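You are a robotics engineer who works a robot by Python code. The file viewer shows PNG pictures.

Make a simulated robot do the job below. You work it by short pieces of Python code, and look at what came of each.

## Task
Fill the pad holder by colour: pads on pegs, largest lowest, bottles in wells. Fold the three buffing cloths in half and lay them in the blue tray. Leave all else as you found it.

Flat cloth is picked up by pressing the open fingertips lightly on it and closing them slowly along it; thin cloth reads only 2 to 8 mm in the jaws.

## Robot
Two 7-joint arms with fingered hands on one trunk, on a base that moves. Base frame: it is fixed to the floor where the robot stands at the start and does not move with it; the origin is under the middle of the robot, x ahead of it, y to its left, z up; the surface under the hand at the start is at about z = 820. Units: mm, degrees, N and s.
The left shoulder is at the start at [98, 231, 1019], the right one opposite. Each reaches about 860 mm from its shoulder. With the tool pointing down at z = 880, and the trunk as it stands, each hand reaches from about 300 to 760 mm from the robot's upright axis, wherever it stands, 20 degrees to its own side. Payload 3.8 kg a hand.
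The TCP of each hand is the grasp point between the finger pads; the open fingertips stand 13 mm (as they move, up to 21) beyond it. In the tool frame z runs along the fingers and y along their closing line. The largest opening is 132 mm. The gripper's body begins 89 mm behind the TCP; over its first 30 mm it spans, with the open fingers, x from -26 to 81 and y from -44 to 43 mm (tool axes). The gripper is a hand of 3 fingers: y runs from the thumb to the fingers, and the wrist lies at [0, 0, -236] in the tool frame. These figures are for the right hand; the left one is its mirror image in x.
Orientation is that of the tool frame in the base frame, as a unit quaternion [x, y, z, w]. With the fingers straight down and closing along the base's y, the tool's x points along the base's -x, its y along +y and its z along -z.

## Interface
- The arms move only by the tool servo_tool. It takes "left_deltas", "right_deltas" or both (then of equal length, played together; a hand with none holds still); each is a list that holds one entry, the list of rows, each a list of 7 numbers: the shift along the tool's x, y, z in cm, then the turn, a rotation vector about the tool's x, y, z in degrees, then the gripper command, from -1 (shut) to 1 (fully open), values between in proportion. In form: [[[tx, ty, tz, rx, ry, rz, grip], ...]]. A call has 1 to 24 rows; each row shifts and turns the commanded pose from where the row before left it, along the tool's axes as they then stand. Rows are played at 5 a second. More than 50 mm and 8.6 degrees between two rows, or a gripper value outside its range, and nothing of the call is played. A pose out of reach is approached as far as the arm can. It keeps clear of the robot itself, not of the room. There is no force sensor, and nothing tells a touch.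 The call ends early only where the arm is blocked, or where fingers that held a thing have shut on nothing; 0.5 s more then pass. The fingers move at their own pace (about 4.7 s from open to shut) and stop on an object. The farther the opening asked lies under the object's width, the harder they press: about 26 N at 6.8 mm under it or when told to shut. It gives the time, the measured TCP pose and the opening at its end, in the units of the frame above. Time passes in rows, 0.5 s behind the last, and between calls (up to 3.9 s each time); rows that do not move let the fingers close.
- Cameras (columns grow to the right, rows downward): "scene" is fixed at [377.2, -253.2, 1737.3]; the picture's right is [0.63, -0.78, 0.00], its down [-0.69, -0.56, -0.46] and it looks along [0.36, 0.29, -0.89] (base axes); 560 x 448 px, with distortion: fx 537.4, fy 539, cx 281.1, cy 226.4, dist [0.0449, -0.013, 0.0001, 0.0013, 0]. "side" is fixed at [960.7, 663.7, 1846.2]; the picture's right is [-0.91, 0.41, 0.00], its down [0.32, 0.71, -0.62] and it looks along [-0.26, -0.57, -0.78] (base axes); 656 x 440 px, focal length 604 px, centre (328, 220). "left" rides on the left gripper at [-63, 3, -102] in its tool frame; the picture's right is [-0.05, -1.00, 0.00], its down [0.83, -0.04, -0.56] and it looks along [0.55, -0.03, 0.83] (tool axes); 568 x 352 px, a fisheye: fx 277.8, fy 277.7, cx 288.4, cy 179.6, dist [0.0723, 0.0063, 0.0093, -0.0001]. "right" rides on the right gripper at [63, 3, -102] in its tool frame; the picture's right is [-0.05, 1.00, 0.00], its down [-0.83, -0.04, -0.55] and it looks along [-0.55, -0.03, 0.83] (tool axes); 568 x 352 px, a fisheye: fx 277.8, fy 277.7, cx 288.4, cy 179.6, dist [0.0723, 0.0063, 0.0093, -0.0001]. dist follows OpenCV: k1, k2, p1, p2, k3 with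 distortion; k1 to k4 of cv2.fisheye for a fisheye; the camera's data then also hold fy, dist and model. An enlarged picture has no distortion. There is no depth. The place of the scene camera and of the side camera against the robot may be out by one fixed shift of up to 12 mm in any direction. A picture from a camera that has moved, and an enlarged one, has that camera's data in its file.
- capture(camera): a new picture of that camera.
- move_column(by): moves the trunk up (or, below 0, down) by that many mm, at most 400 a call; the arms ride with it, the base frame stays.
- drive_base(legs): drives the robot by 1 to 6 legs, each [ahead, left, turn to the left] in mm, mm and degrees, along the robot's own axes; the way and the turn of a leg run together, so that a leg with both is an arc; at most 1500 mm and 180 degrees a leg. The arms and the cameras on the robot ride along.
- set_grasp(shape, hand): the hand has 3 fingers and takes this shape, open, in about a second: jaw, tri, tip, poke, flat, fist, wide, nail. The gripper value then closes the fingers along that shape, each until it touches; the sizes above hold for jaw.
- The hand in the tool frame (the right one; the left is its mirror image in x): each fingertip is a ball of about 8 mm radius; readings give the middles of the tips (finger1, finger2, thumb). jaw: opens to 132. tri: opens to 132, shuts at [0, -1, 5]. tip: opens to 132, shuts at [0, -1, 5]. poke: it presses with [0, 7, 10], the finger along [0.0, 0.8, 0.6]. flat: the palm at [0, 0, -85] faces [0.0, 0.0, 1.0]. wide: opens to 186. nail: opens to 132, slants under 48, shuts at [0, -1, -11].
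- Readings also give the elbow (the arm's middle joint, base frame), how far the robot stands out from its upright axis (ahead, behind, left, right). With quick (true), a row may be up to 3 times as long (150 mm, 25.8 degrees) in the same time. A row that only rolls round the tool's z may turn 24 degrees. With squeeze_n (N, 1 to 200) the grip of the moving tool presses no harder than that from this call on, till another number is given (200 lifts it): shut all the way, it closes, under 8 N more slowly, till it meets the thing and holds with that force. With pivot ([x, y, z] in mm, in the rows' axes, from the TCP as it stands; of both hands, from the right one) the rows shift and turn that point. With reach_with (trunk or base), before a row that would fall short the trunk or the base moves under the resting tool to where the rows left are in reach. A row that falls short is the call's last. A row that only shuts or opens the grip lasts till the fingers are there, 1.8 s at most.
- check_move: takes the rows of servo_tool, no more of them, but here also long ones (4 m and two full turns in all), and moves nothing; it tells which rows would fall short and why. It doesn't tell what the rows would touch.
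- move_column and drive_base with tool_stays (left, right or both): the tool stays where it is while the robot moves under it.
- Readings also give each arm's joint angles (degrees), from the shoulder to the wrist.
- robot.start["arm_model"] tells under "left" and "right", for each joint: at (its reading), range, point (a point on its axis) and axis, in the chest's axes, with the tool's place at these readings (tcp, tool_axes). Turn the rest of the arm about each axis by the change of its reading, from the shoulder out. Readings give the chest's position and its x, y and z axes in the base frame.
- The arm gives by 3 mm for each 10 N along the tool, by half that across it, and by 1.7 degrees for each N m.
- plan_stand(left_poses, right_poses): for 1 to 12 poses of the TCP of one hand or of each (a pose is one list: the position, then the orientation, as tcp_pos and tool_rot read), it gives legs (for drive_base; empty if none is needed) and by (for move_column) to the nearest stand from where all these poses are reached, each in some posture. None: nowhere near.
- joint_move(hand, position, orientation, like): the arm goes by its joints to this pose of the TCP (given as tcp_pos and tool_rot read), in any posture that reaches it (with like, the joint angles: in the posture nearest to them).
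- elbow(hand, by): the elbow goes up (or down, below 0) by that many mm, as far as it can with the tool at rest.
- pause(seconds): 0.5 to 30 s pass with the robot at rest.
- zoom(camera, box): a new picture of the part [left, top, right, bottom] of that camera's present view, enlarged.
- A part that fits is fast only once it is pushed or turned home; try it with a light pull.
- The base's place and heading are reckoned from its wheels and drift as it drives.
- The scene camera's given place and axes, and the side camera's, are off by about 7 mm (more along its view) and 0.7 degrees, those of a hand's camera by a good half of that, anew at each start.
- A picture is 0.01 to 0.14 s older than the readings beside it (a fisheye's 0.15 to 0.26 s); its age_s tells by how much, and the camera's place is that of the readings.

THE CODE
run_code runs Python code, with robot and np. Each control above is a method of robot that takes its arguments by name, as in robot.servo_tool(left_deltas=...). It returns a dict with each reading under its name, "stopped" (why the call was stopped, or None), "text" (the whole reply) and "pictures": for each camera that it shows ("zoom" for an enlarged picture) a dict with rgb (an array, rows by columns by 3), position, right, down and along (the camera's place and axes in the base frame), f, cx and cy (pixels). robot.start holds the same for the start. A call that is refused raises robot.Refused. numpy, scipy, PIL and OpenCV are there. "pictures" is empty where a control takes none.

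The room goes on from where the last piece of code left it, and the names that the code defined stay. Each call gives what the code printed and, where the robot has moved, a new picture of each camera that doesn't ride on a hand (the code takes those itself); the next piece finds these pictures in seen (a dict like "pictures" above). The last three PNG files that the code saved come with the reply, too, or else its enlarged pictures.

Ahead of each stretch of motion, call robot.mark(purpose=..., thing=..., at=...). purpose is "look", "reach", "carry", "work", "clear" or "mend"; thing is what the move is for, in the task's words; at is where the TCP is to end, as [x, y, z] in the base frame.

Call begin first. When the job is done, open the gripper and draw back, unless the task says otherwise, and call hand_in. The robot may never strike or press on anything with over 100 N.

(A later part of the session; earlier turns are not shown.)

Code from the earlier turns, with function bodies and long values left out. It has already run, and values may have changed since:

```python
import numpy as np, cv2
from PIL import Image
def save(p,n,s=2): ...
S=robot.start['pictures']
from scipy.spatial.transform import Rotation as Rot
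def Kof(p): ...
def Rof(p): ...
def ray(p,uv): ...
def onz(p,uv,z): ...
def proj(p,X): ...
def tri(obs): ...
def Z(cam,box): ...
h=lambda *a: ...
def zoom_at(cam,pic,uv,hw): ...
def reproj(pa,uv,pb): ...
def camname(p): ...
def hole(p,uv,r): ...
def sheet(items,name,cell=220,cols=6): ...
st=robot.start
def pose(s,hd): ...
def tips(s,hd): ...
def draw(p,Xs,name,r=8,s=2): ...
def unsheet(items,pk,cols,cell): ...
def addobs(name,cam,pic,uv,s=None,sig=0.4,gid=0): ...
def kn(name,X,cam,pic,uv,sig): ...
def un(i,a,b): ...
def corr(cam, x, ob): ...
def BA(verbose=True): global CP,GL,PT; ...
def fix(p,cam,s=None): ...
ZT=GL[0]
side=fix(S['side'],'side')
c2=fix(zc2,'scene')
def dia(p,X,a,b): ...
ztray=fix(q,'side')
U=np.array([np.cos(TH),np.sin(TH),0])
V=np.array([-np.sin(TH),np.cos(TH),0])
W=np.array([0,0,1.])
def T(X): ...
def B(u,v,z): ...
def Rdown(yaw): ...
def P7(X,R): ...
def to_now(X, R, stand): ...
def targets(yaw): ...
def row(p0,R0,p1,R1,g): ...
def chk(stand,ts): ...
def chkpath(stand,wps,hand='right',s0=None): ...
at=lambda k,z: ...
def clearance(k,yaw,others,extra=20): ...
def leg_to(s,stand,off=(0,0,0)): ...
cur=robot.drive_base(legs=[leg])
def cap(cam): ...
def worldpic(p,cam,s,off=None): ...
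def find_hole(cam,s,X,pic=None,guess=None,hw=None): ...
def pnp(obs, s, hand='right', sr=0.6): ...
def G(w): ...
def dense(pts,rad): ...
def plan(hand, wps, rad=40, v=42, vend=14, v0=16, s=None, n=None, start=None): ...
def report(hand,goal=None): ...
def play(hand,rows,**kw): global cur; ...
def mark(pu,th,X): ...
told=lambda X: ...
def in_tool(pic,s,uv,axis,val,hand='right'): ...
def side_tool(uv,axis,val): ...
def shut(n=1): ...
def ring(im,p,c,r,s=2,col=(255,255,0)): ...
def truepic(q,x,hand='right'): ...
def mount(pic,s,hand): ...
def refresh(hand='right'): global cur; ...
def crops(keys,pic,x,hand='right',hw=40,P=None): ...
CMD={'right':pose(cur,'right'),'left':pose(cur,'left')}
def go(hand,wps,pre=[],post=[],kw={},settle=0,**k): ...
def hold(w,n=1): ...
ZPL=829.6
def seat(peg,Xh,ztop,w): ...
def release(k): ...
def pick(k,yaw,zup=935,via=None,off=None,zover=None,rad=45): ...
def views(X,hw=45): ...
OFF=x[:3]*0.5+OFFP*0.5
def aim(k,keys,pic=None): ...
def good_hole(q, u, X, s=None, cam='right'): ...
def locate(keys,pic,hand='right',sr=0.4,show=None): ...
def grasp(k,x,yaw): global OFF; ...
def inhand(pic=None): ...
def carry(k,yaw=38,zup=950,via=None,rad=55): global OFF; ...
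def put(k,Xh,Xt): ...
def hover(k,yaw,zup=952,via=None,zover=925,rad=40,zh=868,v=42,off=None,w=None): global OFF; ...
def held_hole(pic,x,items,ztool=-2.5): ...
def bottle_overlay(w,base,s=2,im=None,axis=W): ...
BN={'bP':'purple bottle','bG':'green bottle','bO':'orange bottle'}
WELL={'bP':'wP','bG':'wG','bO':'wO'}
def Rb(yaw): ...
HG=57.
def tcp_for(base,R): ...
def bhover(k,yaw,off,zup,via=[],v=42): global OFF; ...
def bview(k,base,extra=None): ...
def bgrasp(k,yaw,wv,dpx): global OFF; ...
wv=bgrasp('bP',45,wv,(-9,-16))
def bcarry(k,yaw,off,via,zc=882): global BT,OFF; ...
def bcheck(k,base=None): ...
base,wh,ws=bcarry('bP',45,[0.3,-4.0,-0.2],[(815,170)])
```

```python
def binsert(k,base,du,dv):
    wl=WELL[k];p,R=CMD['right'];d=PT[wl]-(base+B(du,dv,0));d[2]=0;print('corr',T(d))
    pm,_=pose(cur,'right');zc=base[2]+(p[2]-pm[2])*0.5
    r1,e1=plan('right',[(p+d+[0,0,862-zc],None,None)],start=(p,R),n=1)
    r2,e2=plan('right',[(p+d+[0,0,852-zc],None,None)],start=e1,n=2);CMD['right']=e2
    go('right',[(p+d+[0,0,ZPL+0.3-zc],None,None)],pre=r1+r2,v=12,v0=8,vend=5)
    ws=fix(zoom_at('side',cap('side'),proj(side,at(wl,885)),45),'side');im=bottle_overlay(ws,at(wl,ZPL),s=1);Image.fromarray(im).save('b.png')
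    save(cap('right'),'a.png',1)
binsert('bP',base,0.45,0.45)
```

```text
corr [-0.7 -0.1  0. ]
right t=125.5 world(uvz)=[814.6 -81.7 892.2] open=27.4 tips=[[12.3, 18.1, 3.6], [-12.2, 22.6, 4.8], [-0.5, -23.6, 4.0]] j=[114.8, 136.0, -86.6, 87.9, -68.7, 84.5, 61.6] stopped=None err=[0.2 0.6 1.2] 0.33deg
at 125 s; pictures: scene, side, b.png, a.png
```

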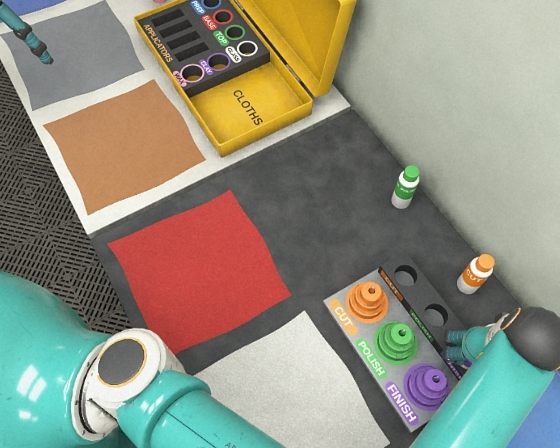

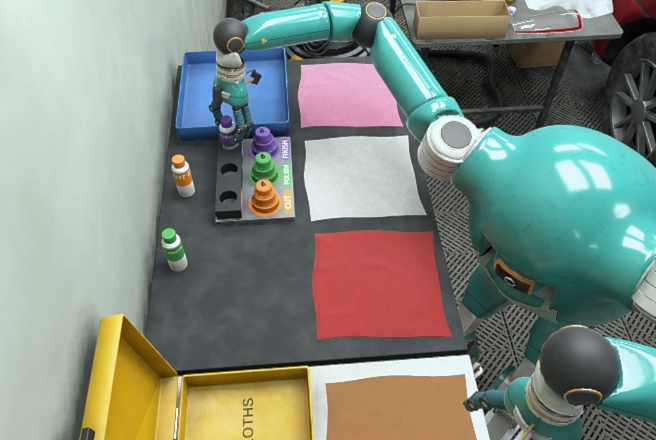

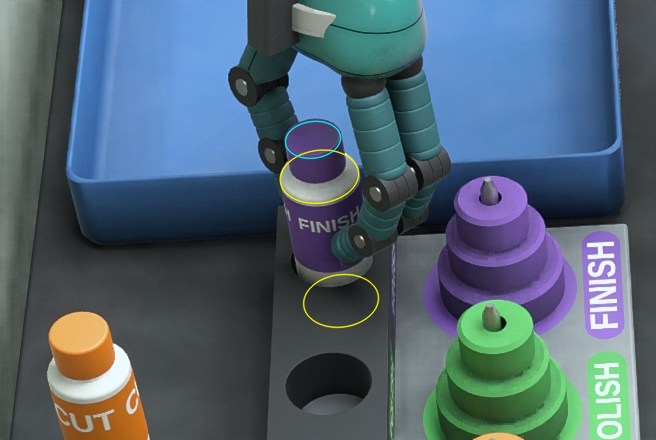

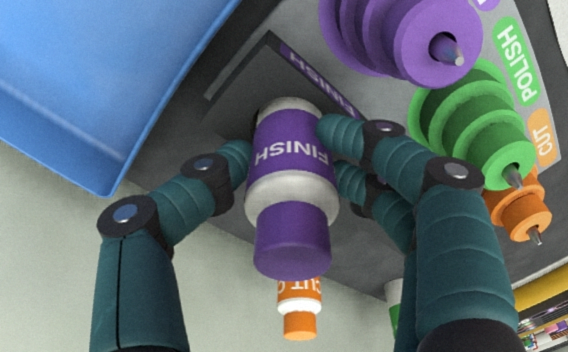

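```python
def brelease(k): mark('clear',BN[k],CMD['right'][0]); play('right',hold(50))
brelease('bP')
wv=bhover('bG',28,[2.6,-2.2,-0.2],972,v=38)
```

```text
right t=129.8 world(uvz)=[918.8 223.8 942.6] open=53.3 tips=[[12.1, 34.1, 5.7], [-11.1, 32.8, 5.3], [0.4, -35.7, 3.3]] j=[117.2, 89.0, -63.8, 68.3, -87.6, 99.3, 108.3] stopped=None err=[ 0.2  1.  -1.2] 0.24deg
at 130 s; pictures: scene, side, a.png
```

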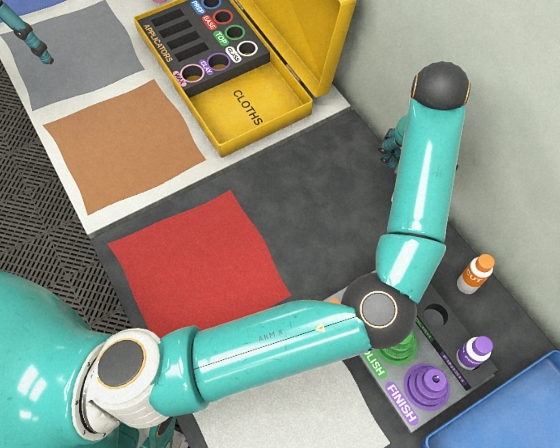

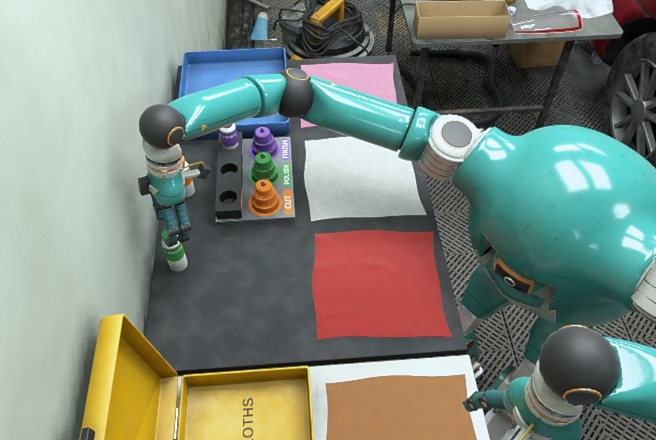

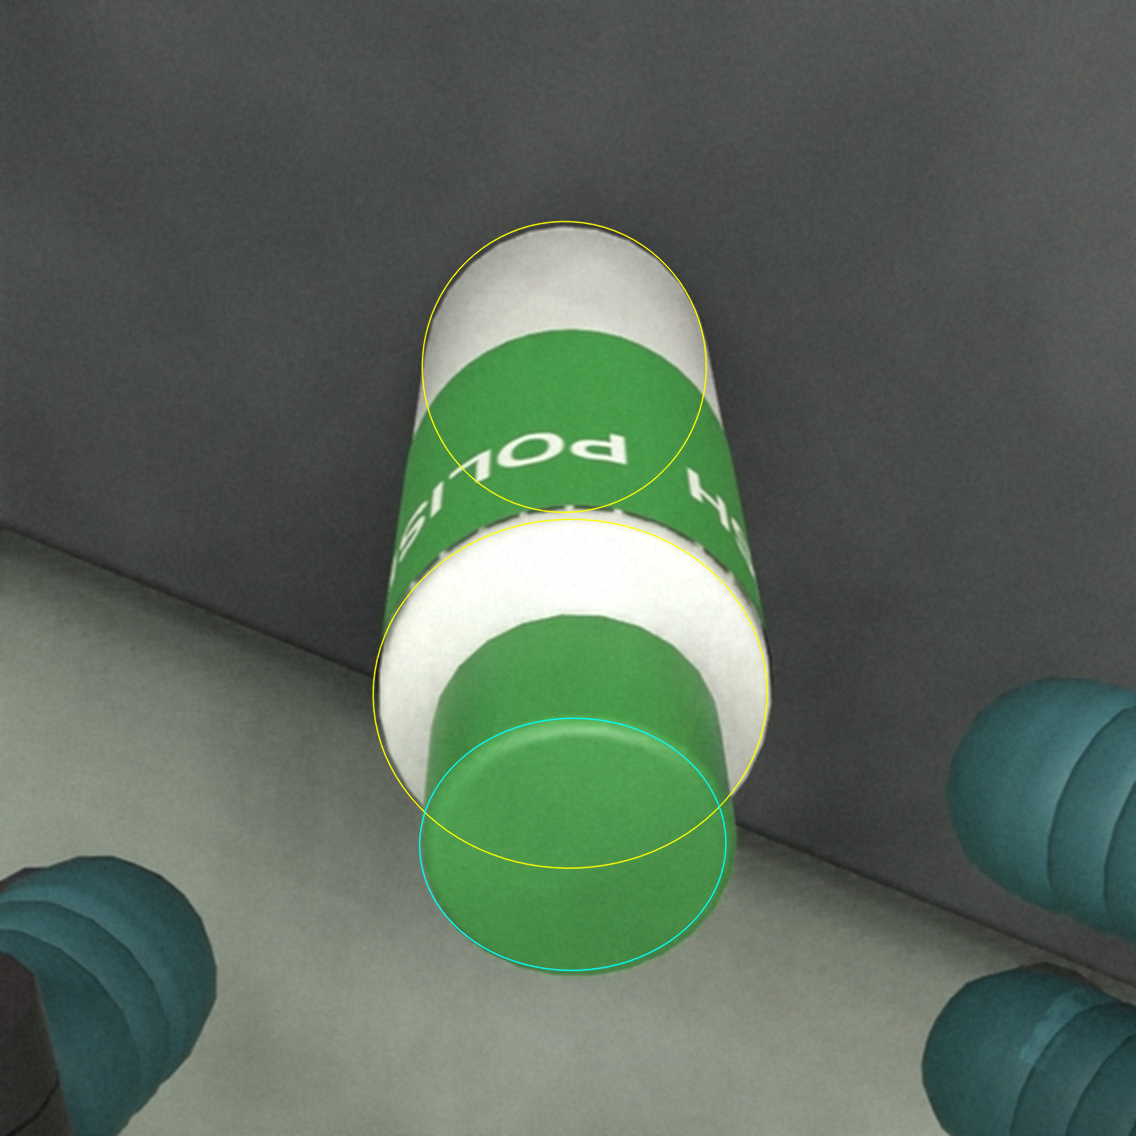

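```python
wv=bgrasp('bG',28,wv,(5,2))
```

```text
OFF [ 2.4 -2.6 -0.2]
right t=133.3 world(uvz)=[918.  223.8 877.7] open=29.9 tips=[[12.1, 19.1, 4.8], [-12.0, 23.5, 4.4], [0.4, -23.6, 3.8]] j=[108.3, 91.2, -64.5, 74.4, -85.8, 89.9, 110.7] stopped=None err=[-0.5  1.3 -1.3] 0.24deg
at 133 s; pictures: scene, side, a.png, b.png
```

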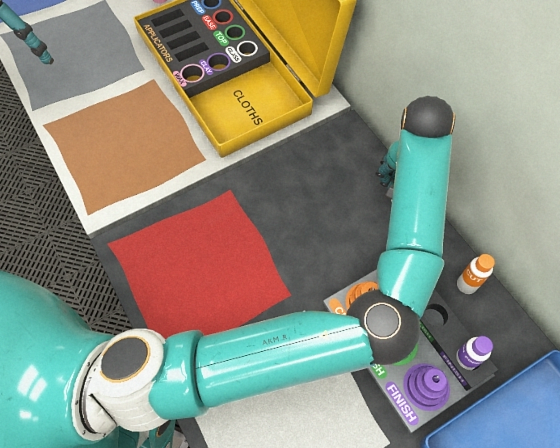

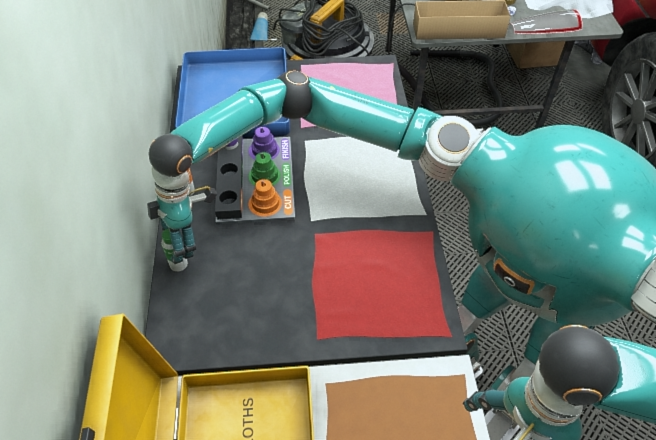

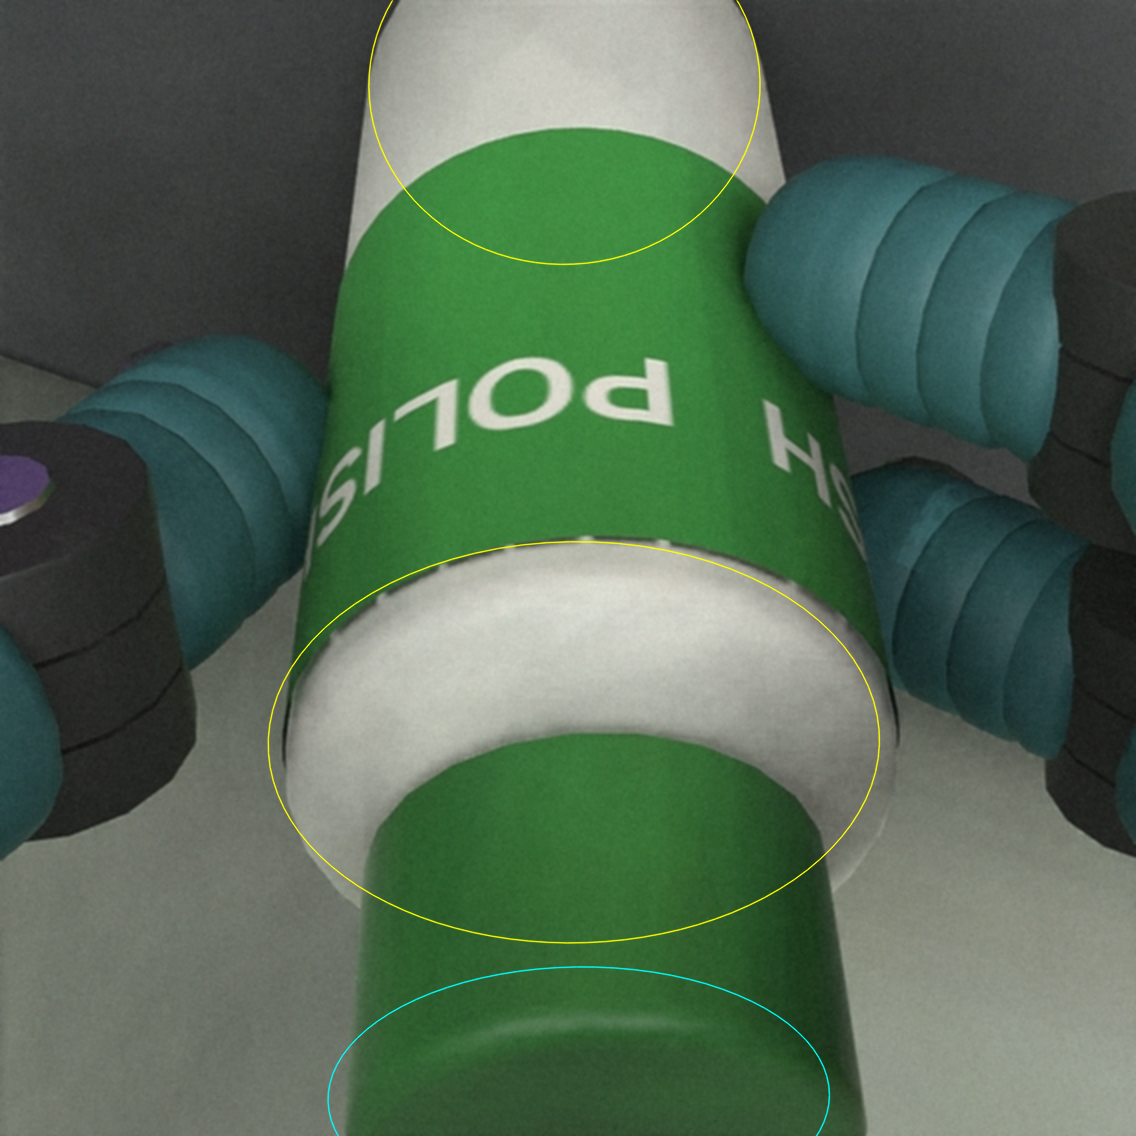

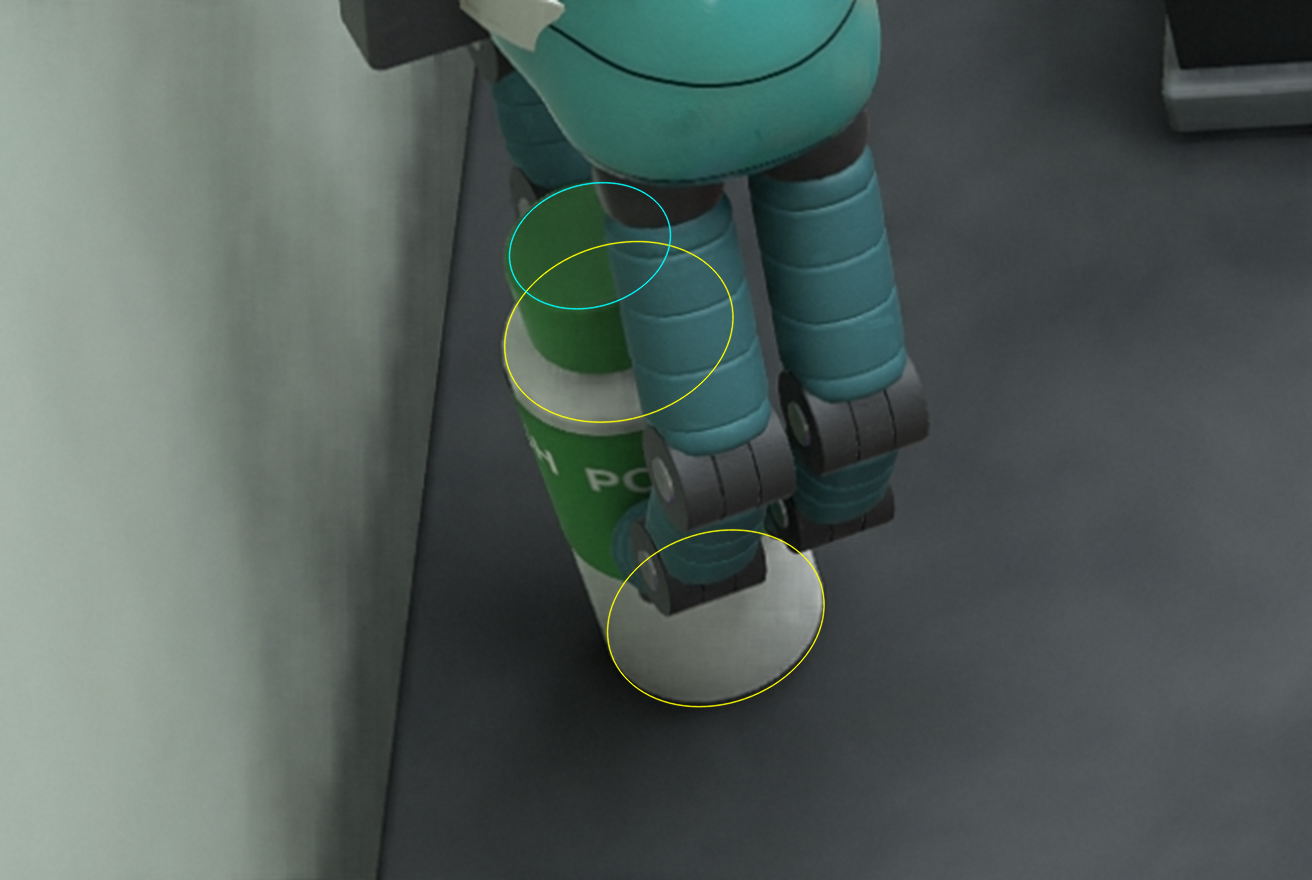

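```python
base,wh,ws=bcarry('bG',46,[0.7,-3.6,-0.2],[(828,120)])
```

```text
base in tool [ 7.9 -1.1 59.8]
right t=136.1 world(uvz)=[815.    0.5 925.5] open=28.1 tips=[[12.1, 19.1, 4.8], [-12.0, 23.5, 4.4], [0.4, -23.6, 3.8]] j=[107.9, 131.2, -73.3, 93.7, -66.9, 86.8, 73.8] stopped=None err=[-0.1  0.4 -0.7] 0.15deg
base [817.6   1.7 865.3] well [817.8   1.3 859.4]
at 136 s; pictures: scene, side, a.png, b.png
```

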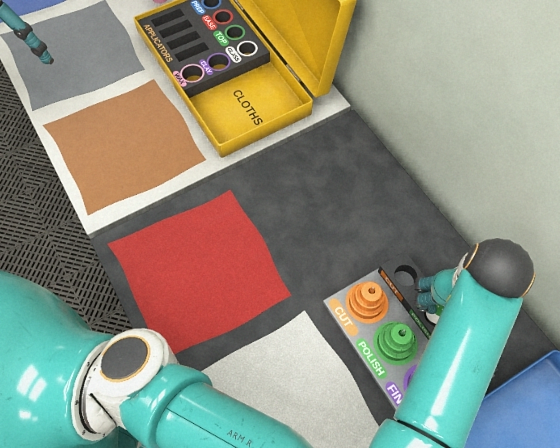

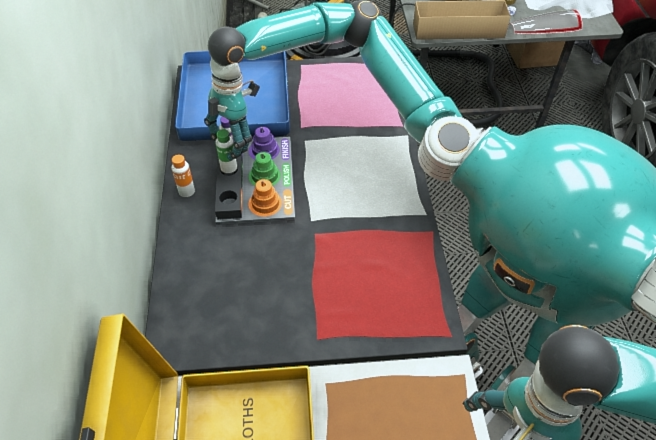

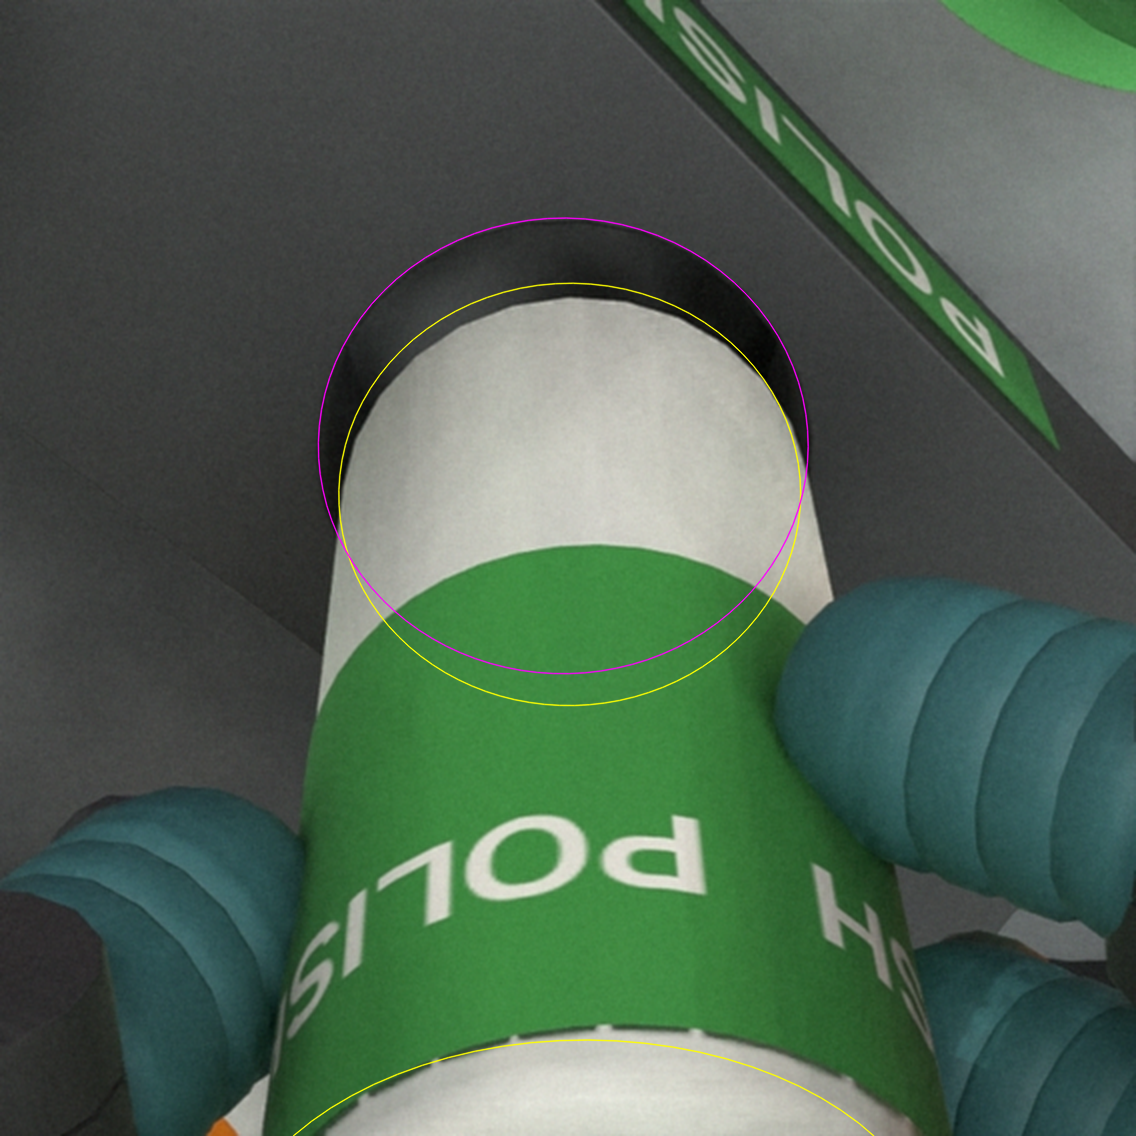

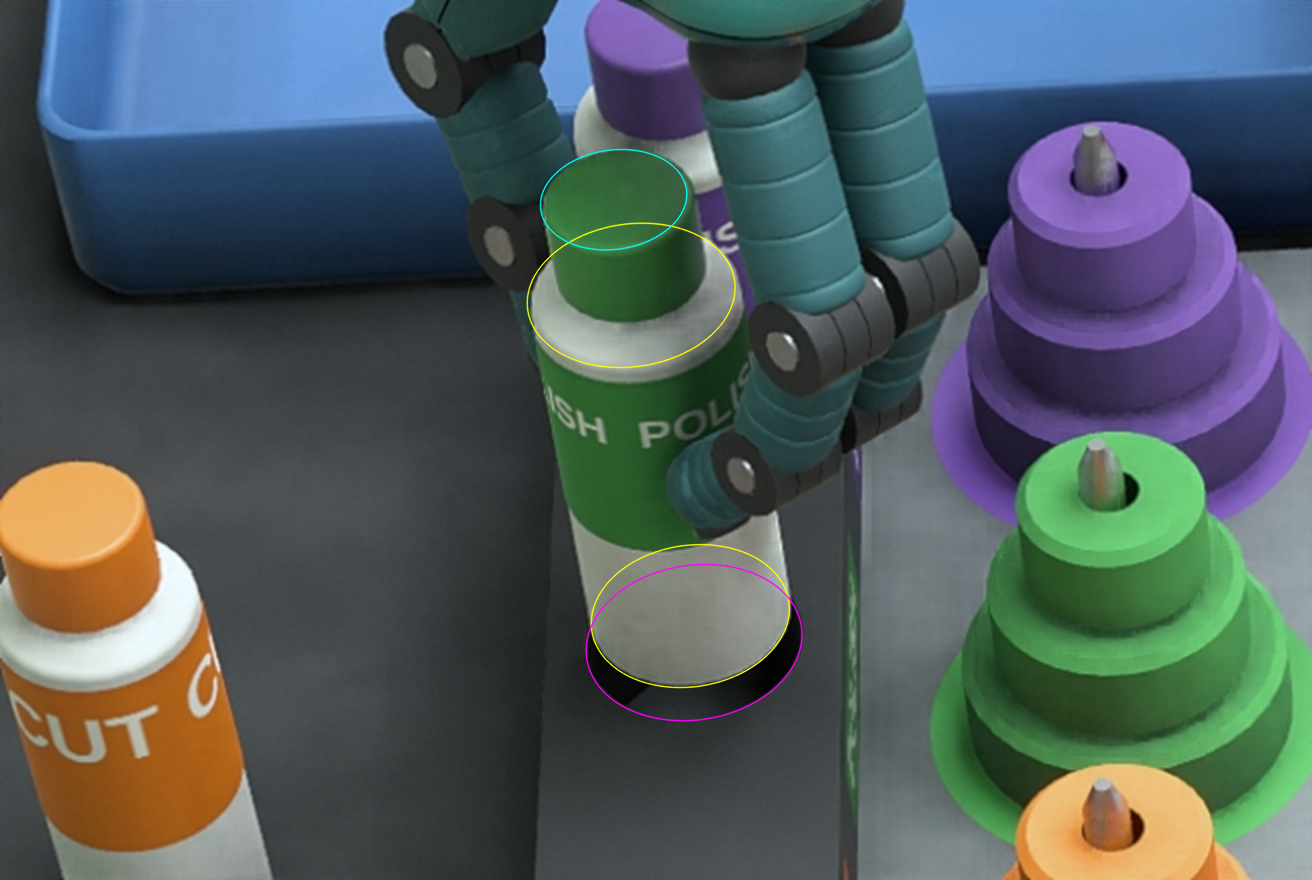

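```python
binsert('bG',base,0.0,0.7)
```

```text
corr [ 0.3 -1.1  0. ]
right t=137.7 world(uvz)=[815.1   0.4 891.4] open=28.1 tips=[[12.1, 19.1, 4.8], [-11.6, 21.8, 5.3], [0.4, -23.6, 3.8]] j=[108.5, 131.8, -79.4, 96.5, -67.5, 80.7, 73.6] stopped=None err=[0.1 1.4 0.9] 0.27deg
at 138 s; pictures: scene, side, b.png, a.png
```

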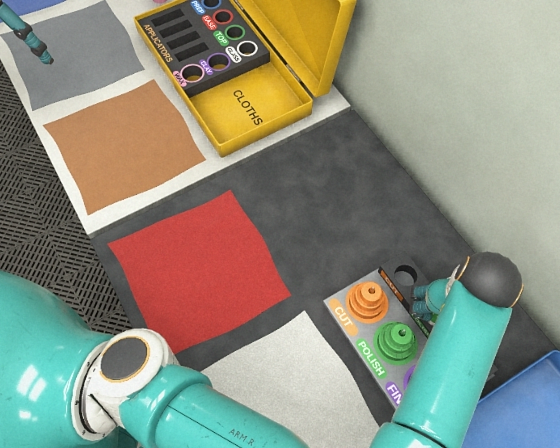

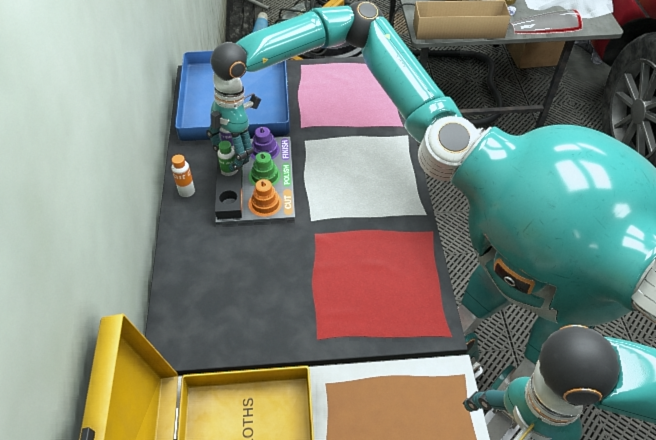

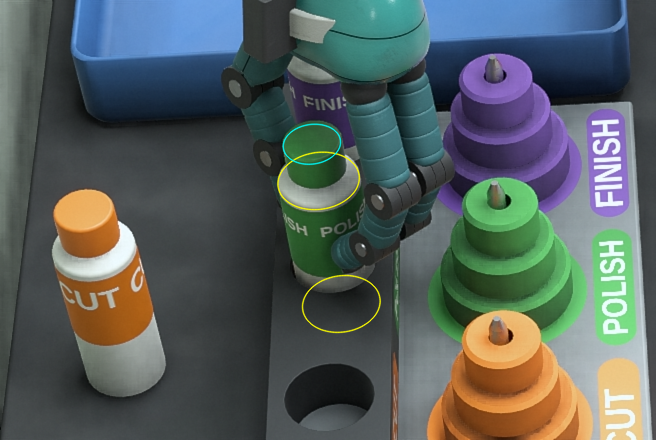

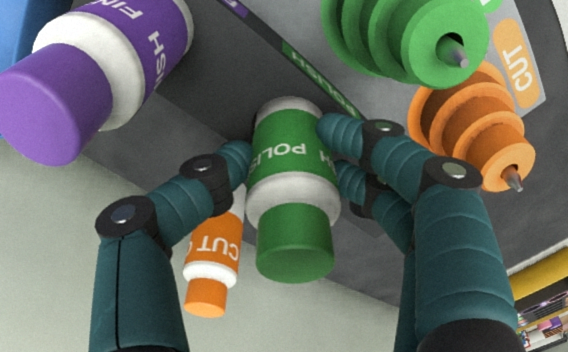

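```python
brelease('bG')
wv=bhover('bO',30,[1.5,-4.0,-0.3],970,v=32)
```

```text
right t=141.0 world(uvz)=[915.4  22.7 942.3] open=53.6 tips=[[12.2, 35.1, 4.5], [-12.1, 35.2, 5.0], [-0.8, -35.9, 4.2]] j=[102.5, 111.1, -60.1, 67.0, -77.8, 95.0, 84.1] stopped=None err=[ 0.2  1.2 -1.4] 0.11deg
at 141 s; pictures: scene, side, a.png
```

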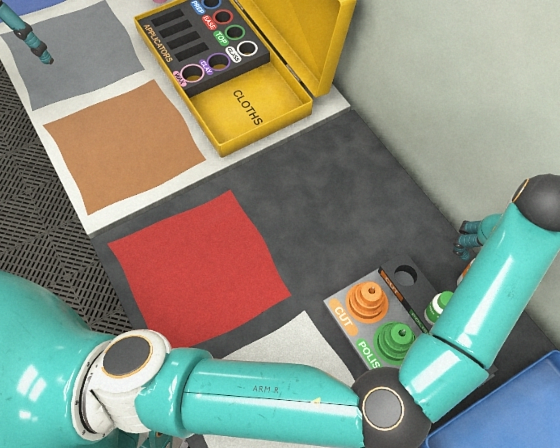

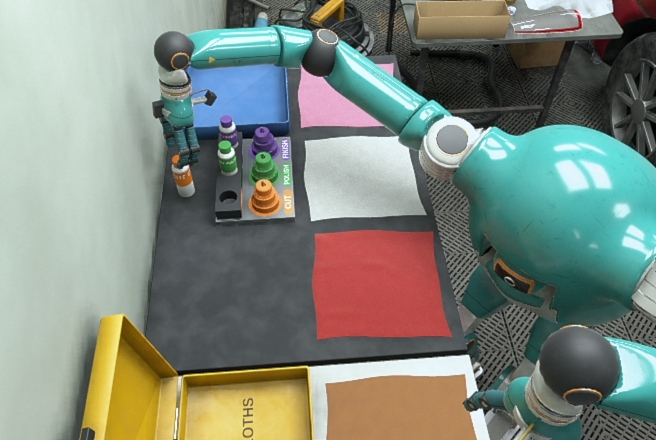

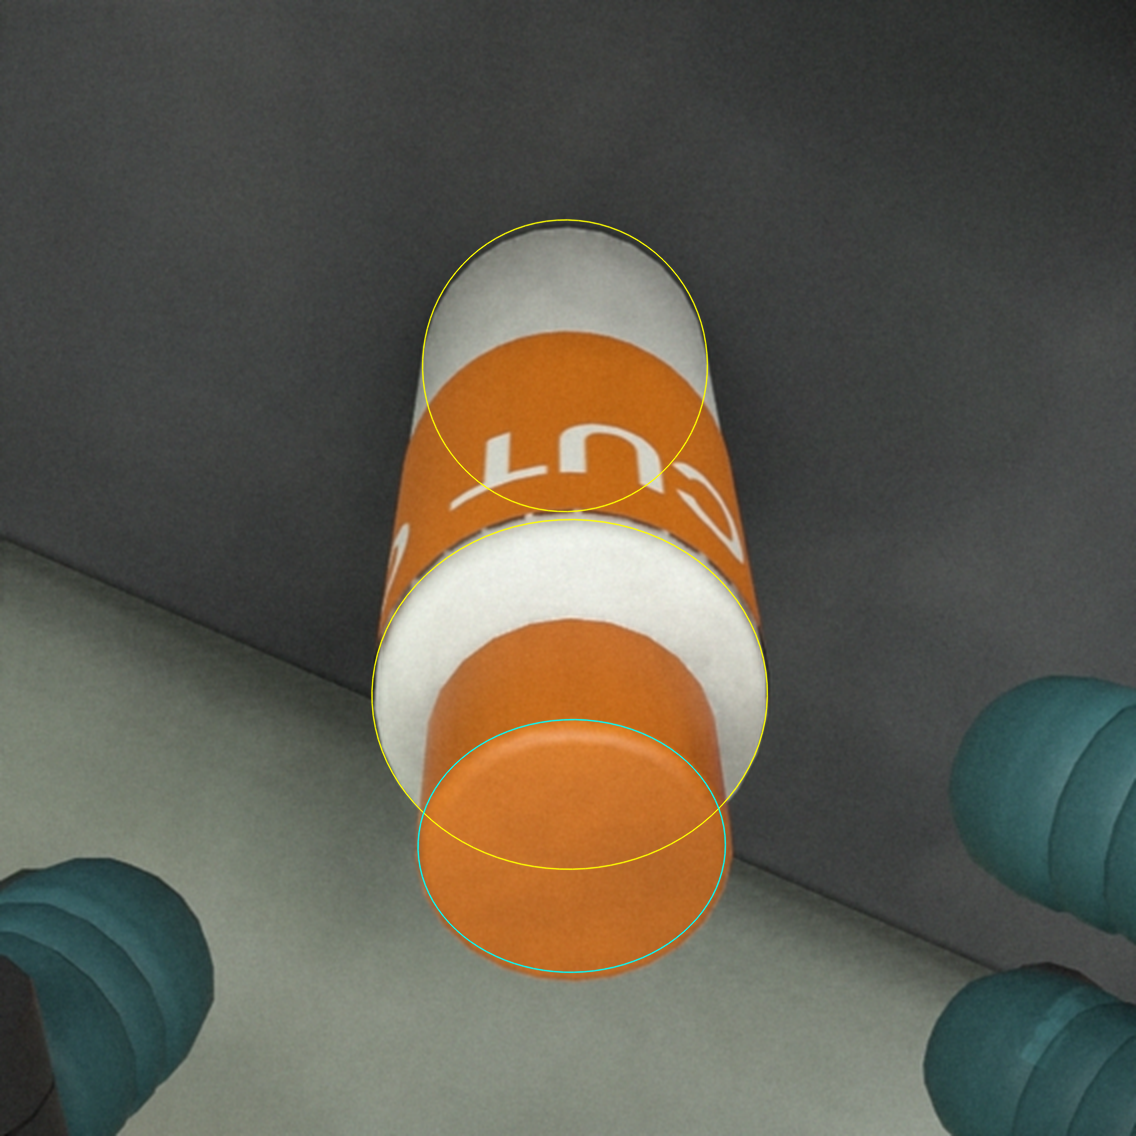

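```python
wv=bgrasp('bO',30,wv,(2,5))
assert 26<cur['right_grip_width']<33
base,wh,ws=bcarry('bO',44,[0.9,-3.0,-0.2],[])
```

```text
OFF [ 1.  -4.2 -0.3]
right t=144.2 world(uvz)=[915.2  22.2 878.1] open=28.1 tips=[[11.9, 20.1, 4.8], [-12.6, 22.9, 6.1], [0.0, -23.7, 3.8]] j=[94.9, 113.7, -66.6, 73.1, -71.3, 81.8, 84.6] stopped=None err=[-0.2  0.8 -0.9] 0.11deg
base in tool [ 8.4 -0.5 60.1]
right t=146.6 world(uvz)=[816.1  83.4 925.8] open=28.1 tips=[[12.2, 19.0, 4.9], [-12.3, 22.8, 4.7], [-0.1, -22.7, 3.9]] j=[104.7, 123.4, -65.0, 98.7, -69.3, 87.2, 89.6] stopped=None err=[ 0.4  0.4 -0.8] 0.15deg
base [817.9  84.4 865.2] well [817.7  83.9 859.4]
at 147 s; pictures: scene, side, a.png, b.png
```

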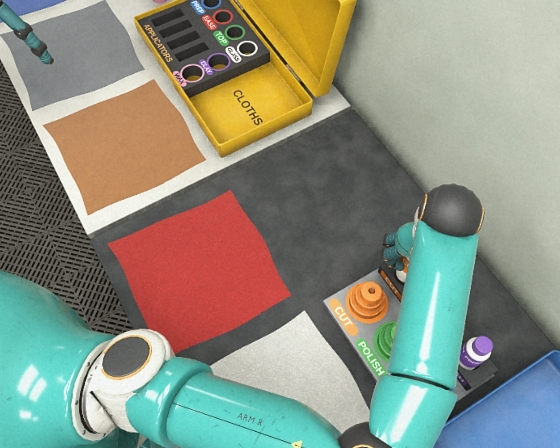

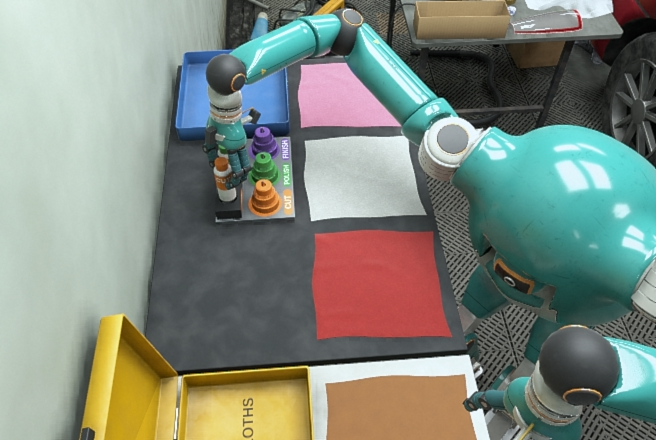

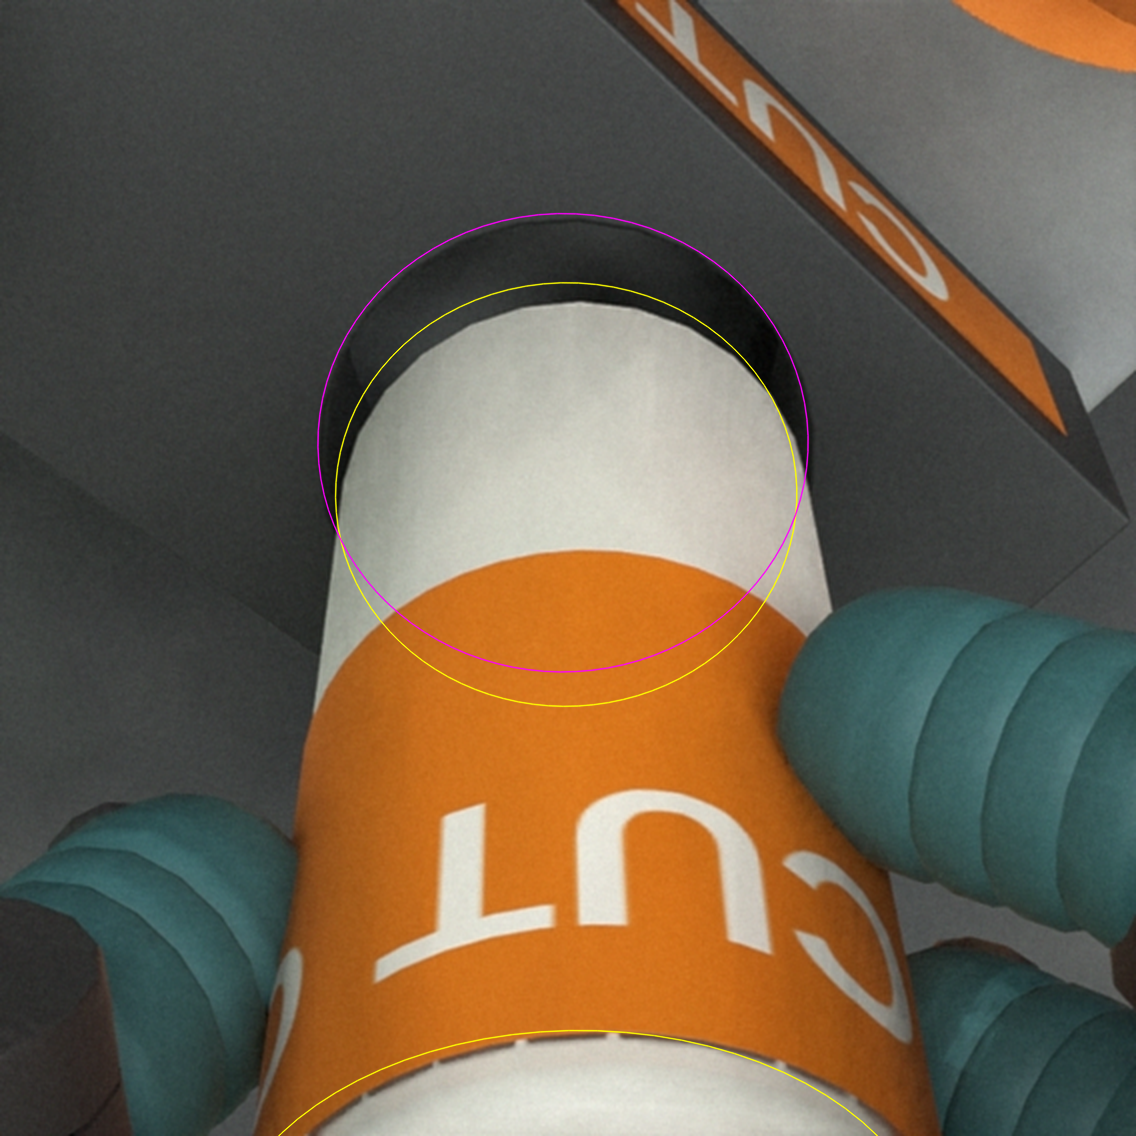

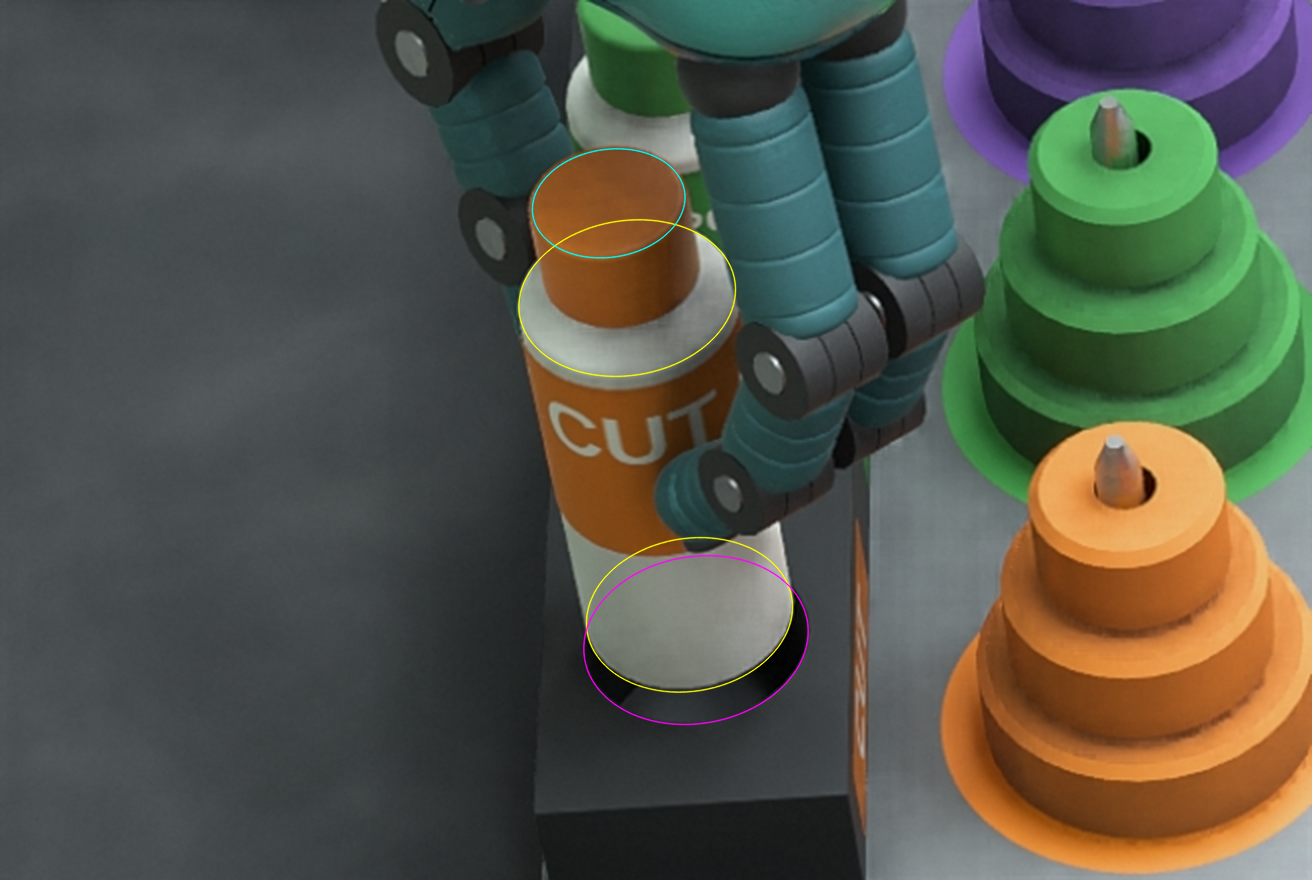

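```python
binsert('bO',base,0.25,0.6)
```

```text
corr [-0.4 -1.1  0. ]
right t=148.1 world(uvz)=[814.6  82.4 891.3] open=28.1 tips=[[12.2, 19.0, 4.9], [-12.3, 22.8, 4.7], [-0.1, -22.7, 3.9]] j=[102.0, 124.6, -69.0, 101.9, -69.4, 80.1, 89.4] stopped=None err=[-0.5  0.9  0.4] 0.16deg
at 148 s; pictures: scene, side, b.png, a.png
```

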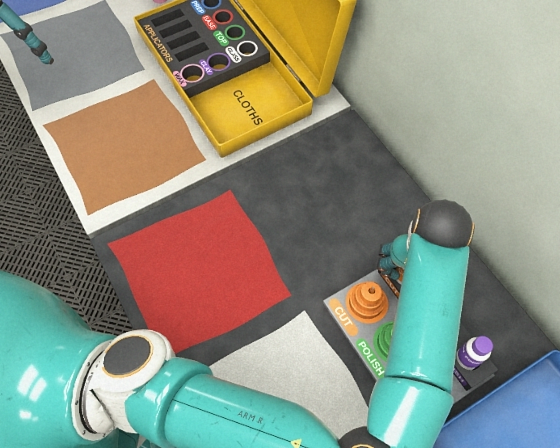

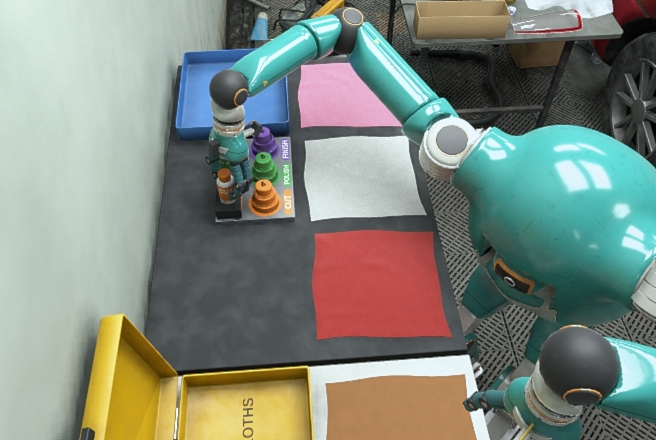

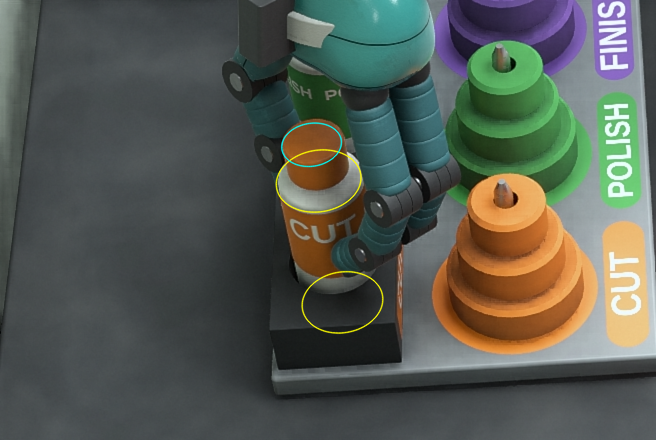

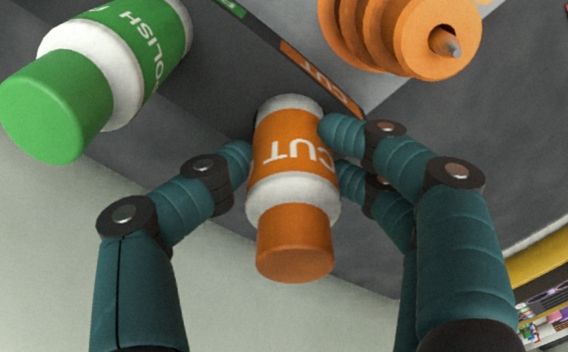

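```python
def ortho(w,u0,u1,v0,v1,z,s=2):
    # picture seen from above: up is +u, left is +v
    uu,vv=np.meshgrid(np.arange(u1,u0,-1/s),np.arange(v1,v0,-1/s),indexing='ij')
    X=uu[...,None]*U+vv[...,None]*V+z*W;m=proj(w,X.reshape(-1,3)).reshape(*uu.shape,2).astype(np.float32)-0.5
    im=cv2.remap(w['rgb'],m[...,0],m[...,1],cv2.INTER_CUBIC)
    return im
def grid(im,u0,u1,v0,v1,s=2,step=50):
    im=im.copy()
    for u in range(int(np.ceil(u0/step)*step),int(u1),step):
        y=int((u1-u)*s);cv2.line(im,(0,y),(12,y),(255,255,0),1);cv2.putText(im,str(u),(14,y+4),0,0.4,(255,255,0),1)
        for v in range(int(np.ceil(v0/step)*step),int(v1),step): cv2.drawMarker(im,(int((v1-v)*s),y),(255,255,0),cv2.MARKER_CROSS,5,1)
    for v in range(int(np.ceil(v0/step)*step),int(v1),step):
        x=int((v1-v)*s);cv2.line(im,(x,0),(x,10),(255,255,0),1);cv2.putText(im,str(v),(x-12,22),0,0.4,(255,255,0),1)
    return im
sdn=fix(cap('side'),'side')
box=(360,680,-450,470)
Image.fromarray(grid(ortho(sdn,*box,819,1.4),*box,1.4)).save('a.png')
rimtray=tri([(ztray,h(209,706)),(c2,h(1061,562))]);print(T(rimtray[0]),rimtray[1])
rr=fix(S['right'],'right',st);rimtray=tri([(ztray,h(1058,660)),(rr,h(297,215))]);print(T(rimtray[0]),rimtray[1])
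box=(650,980,-470,-110)
Image.fromarray(np.hstack([grid(ortho(ztray,*box,z_,2),*box,2) for z_ in(863,820)])).save('b.png')
```

```text
[ 943.7 -142.7  863. ] [1.2 1.2]
[ 680.1 -144.1  861.3] [1.6 1.6]
at 148 s; pictures: a.png, b.png
```

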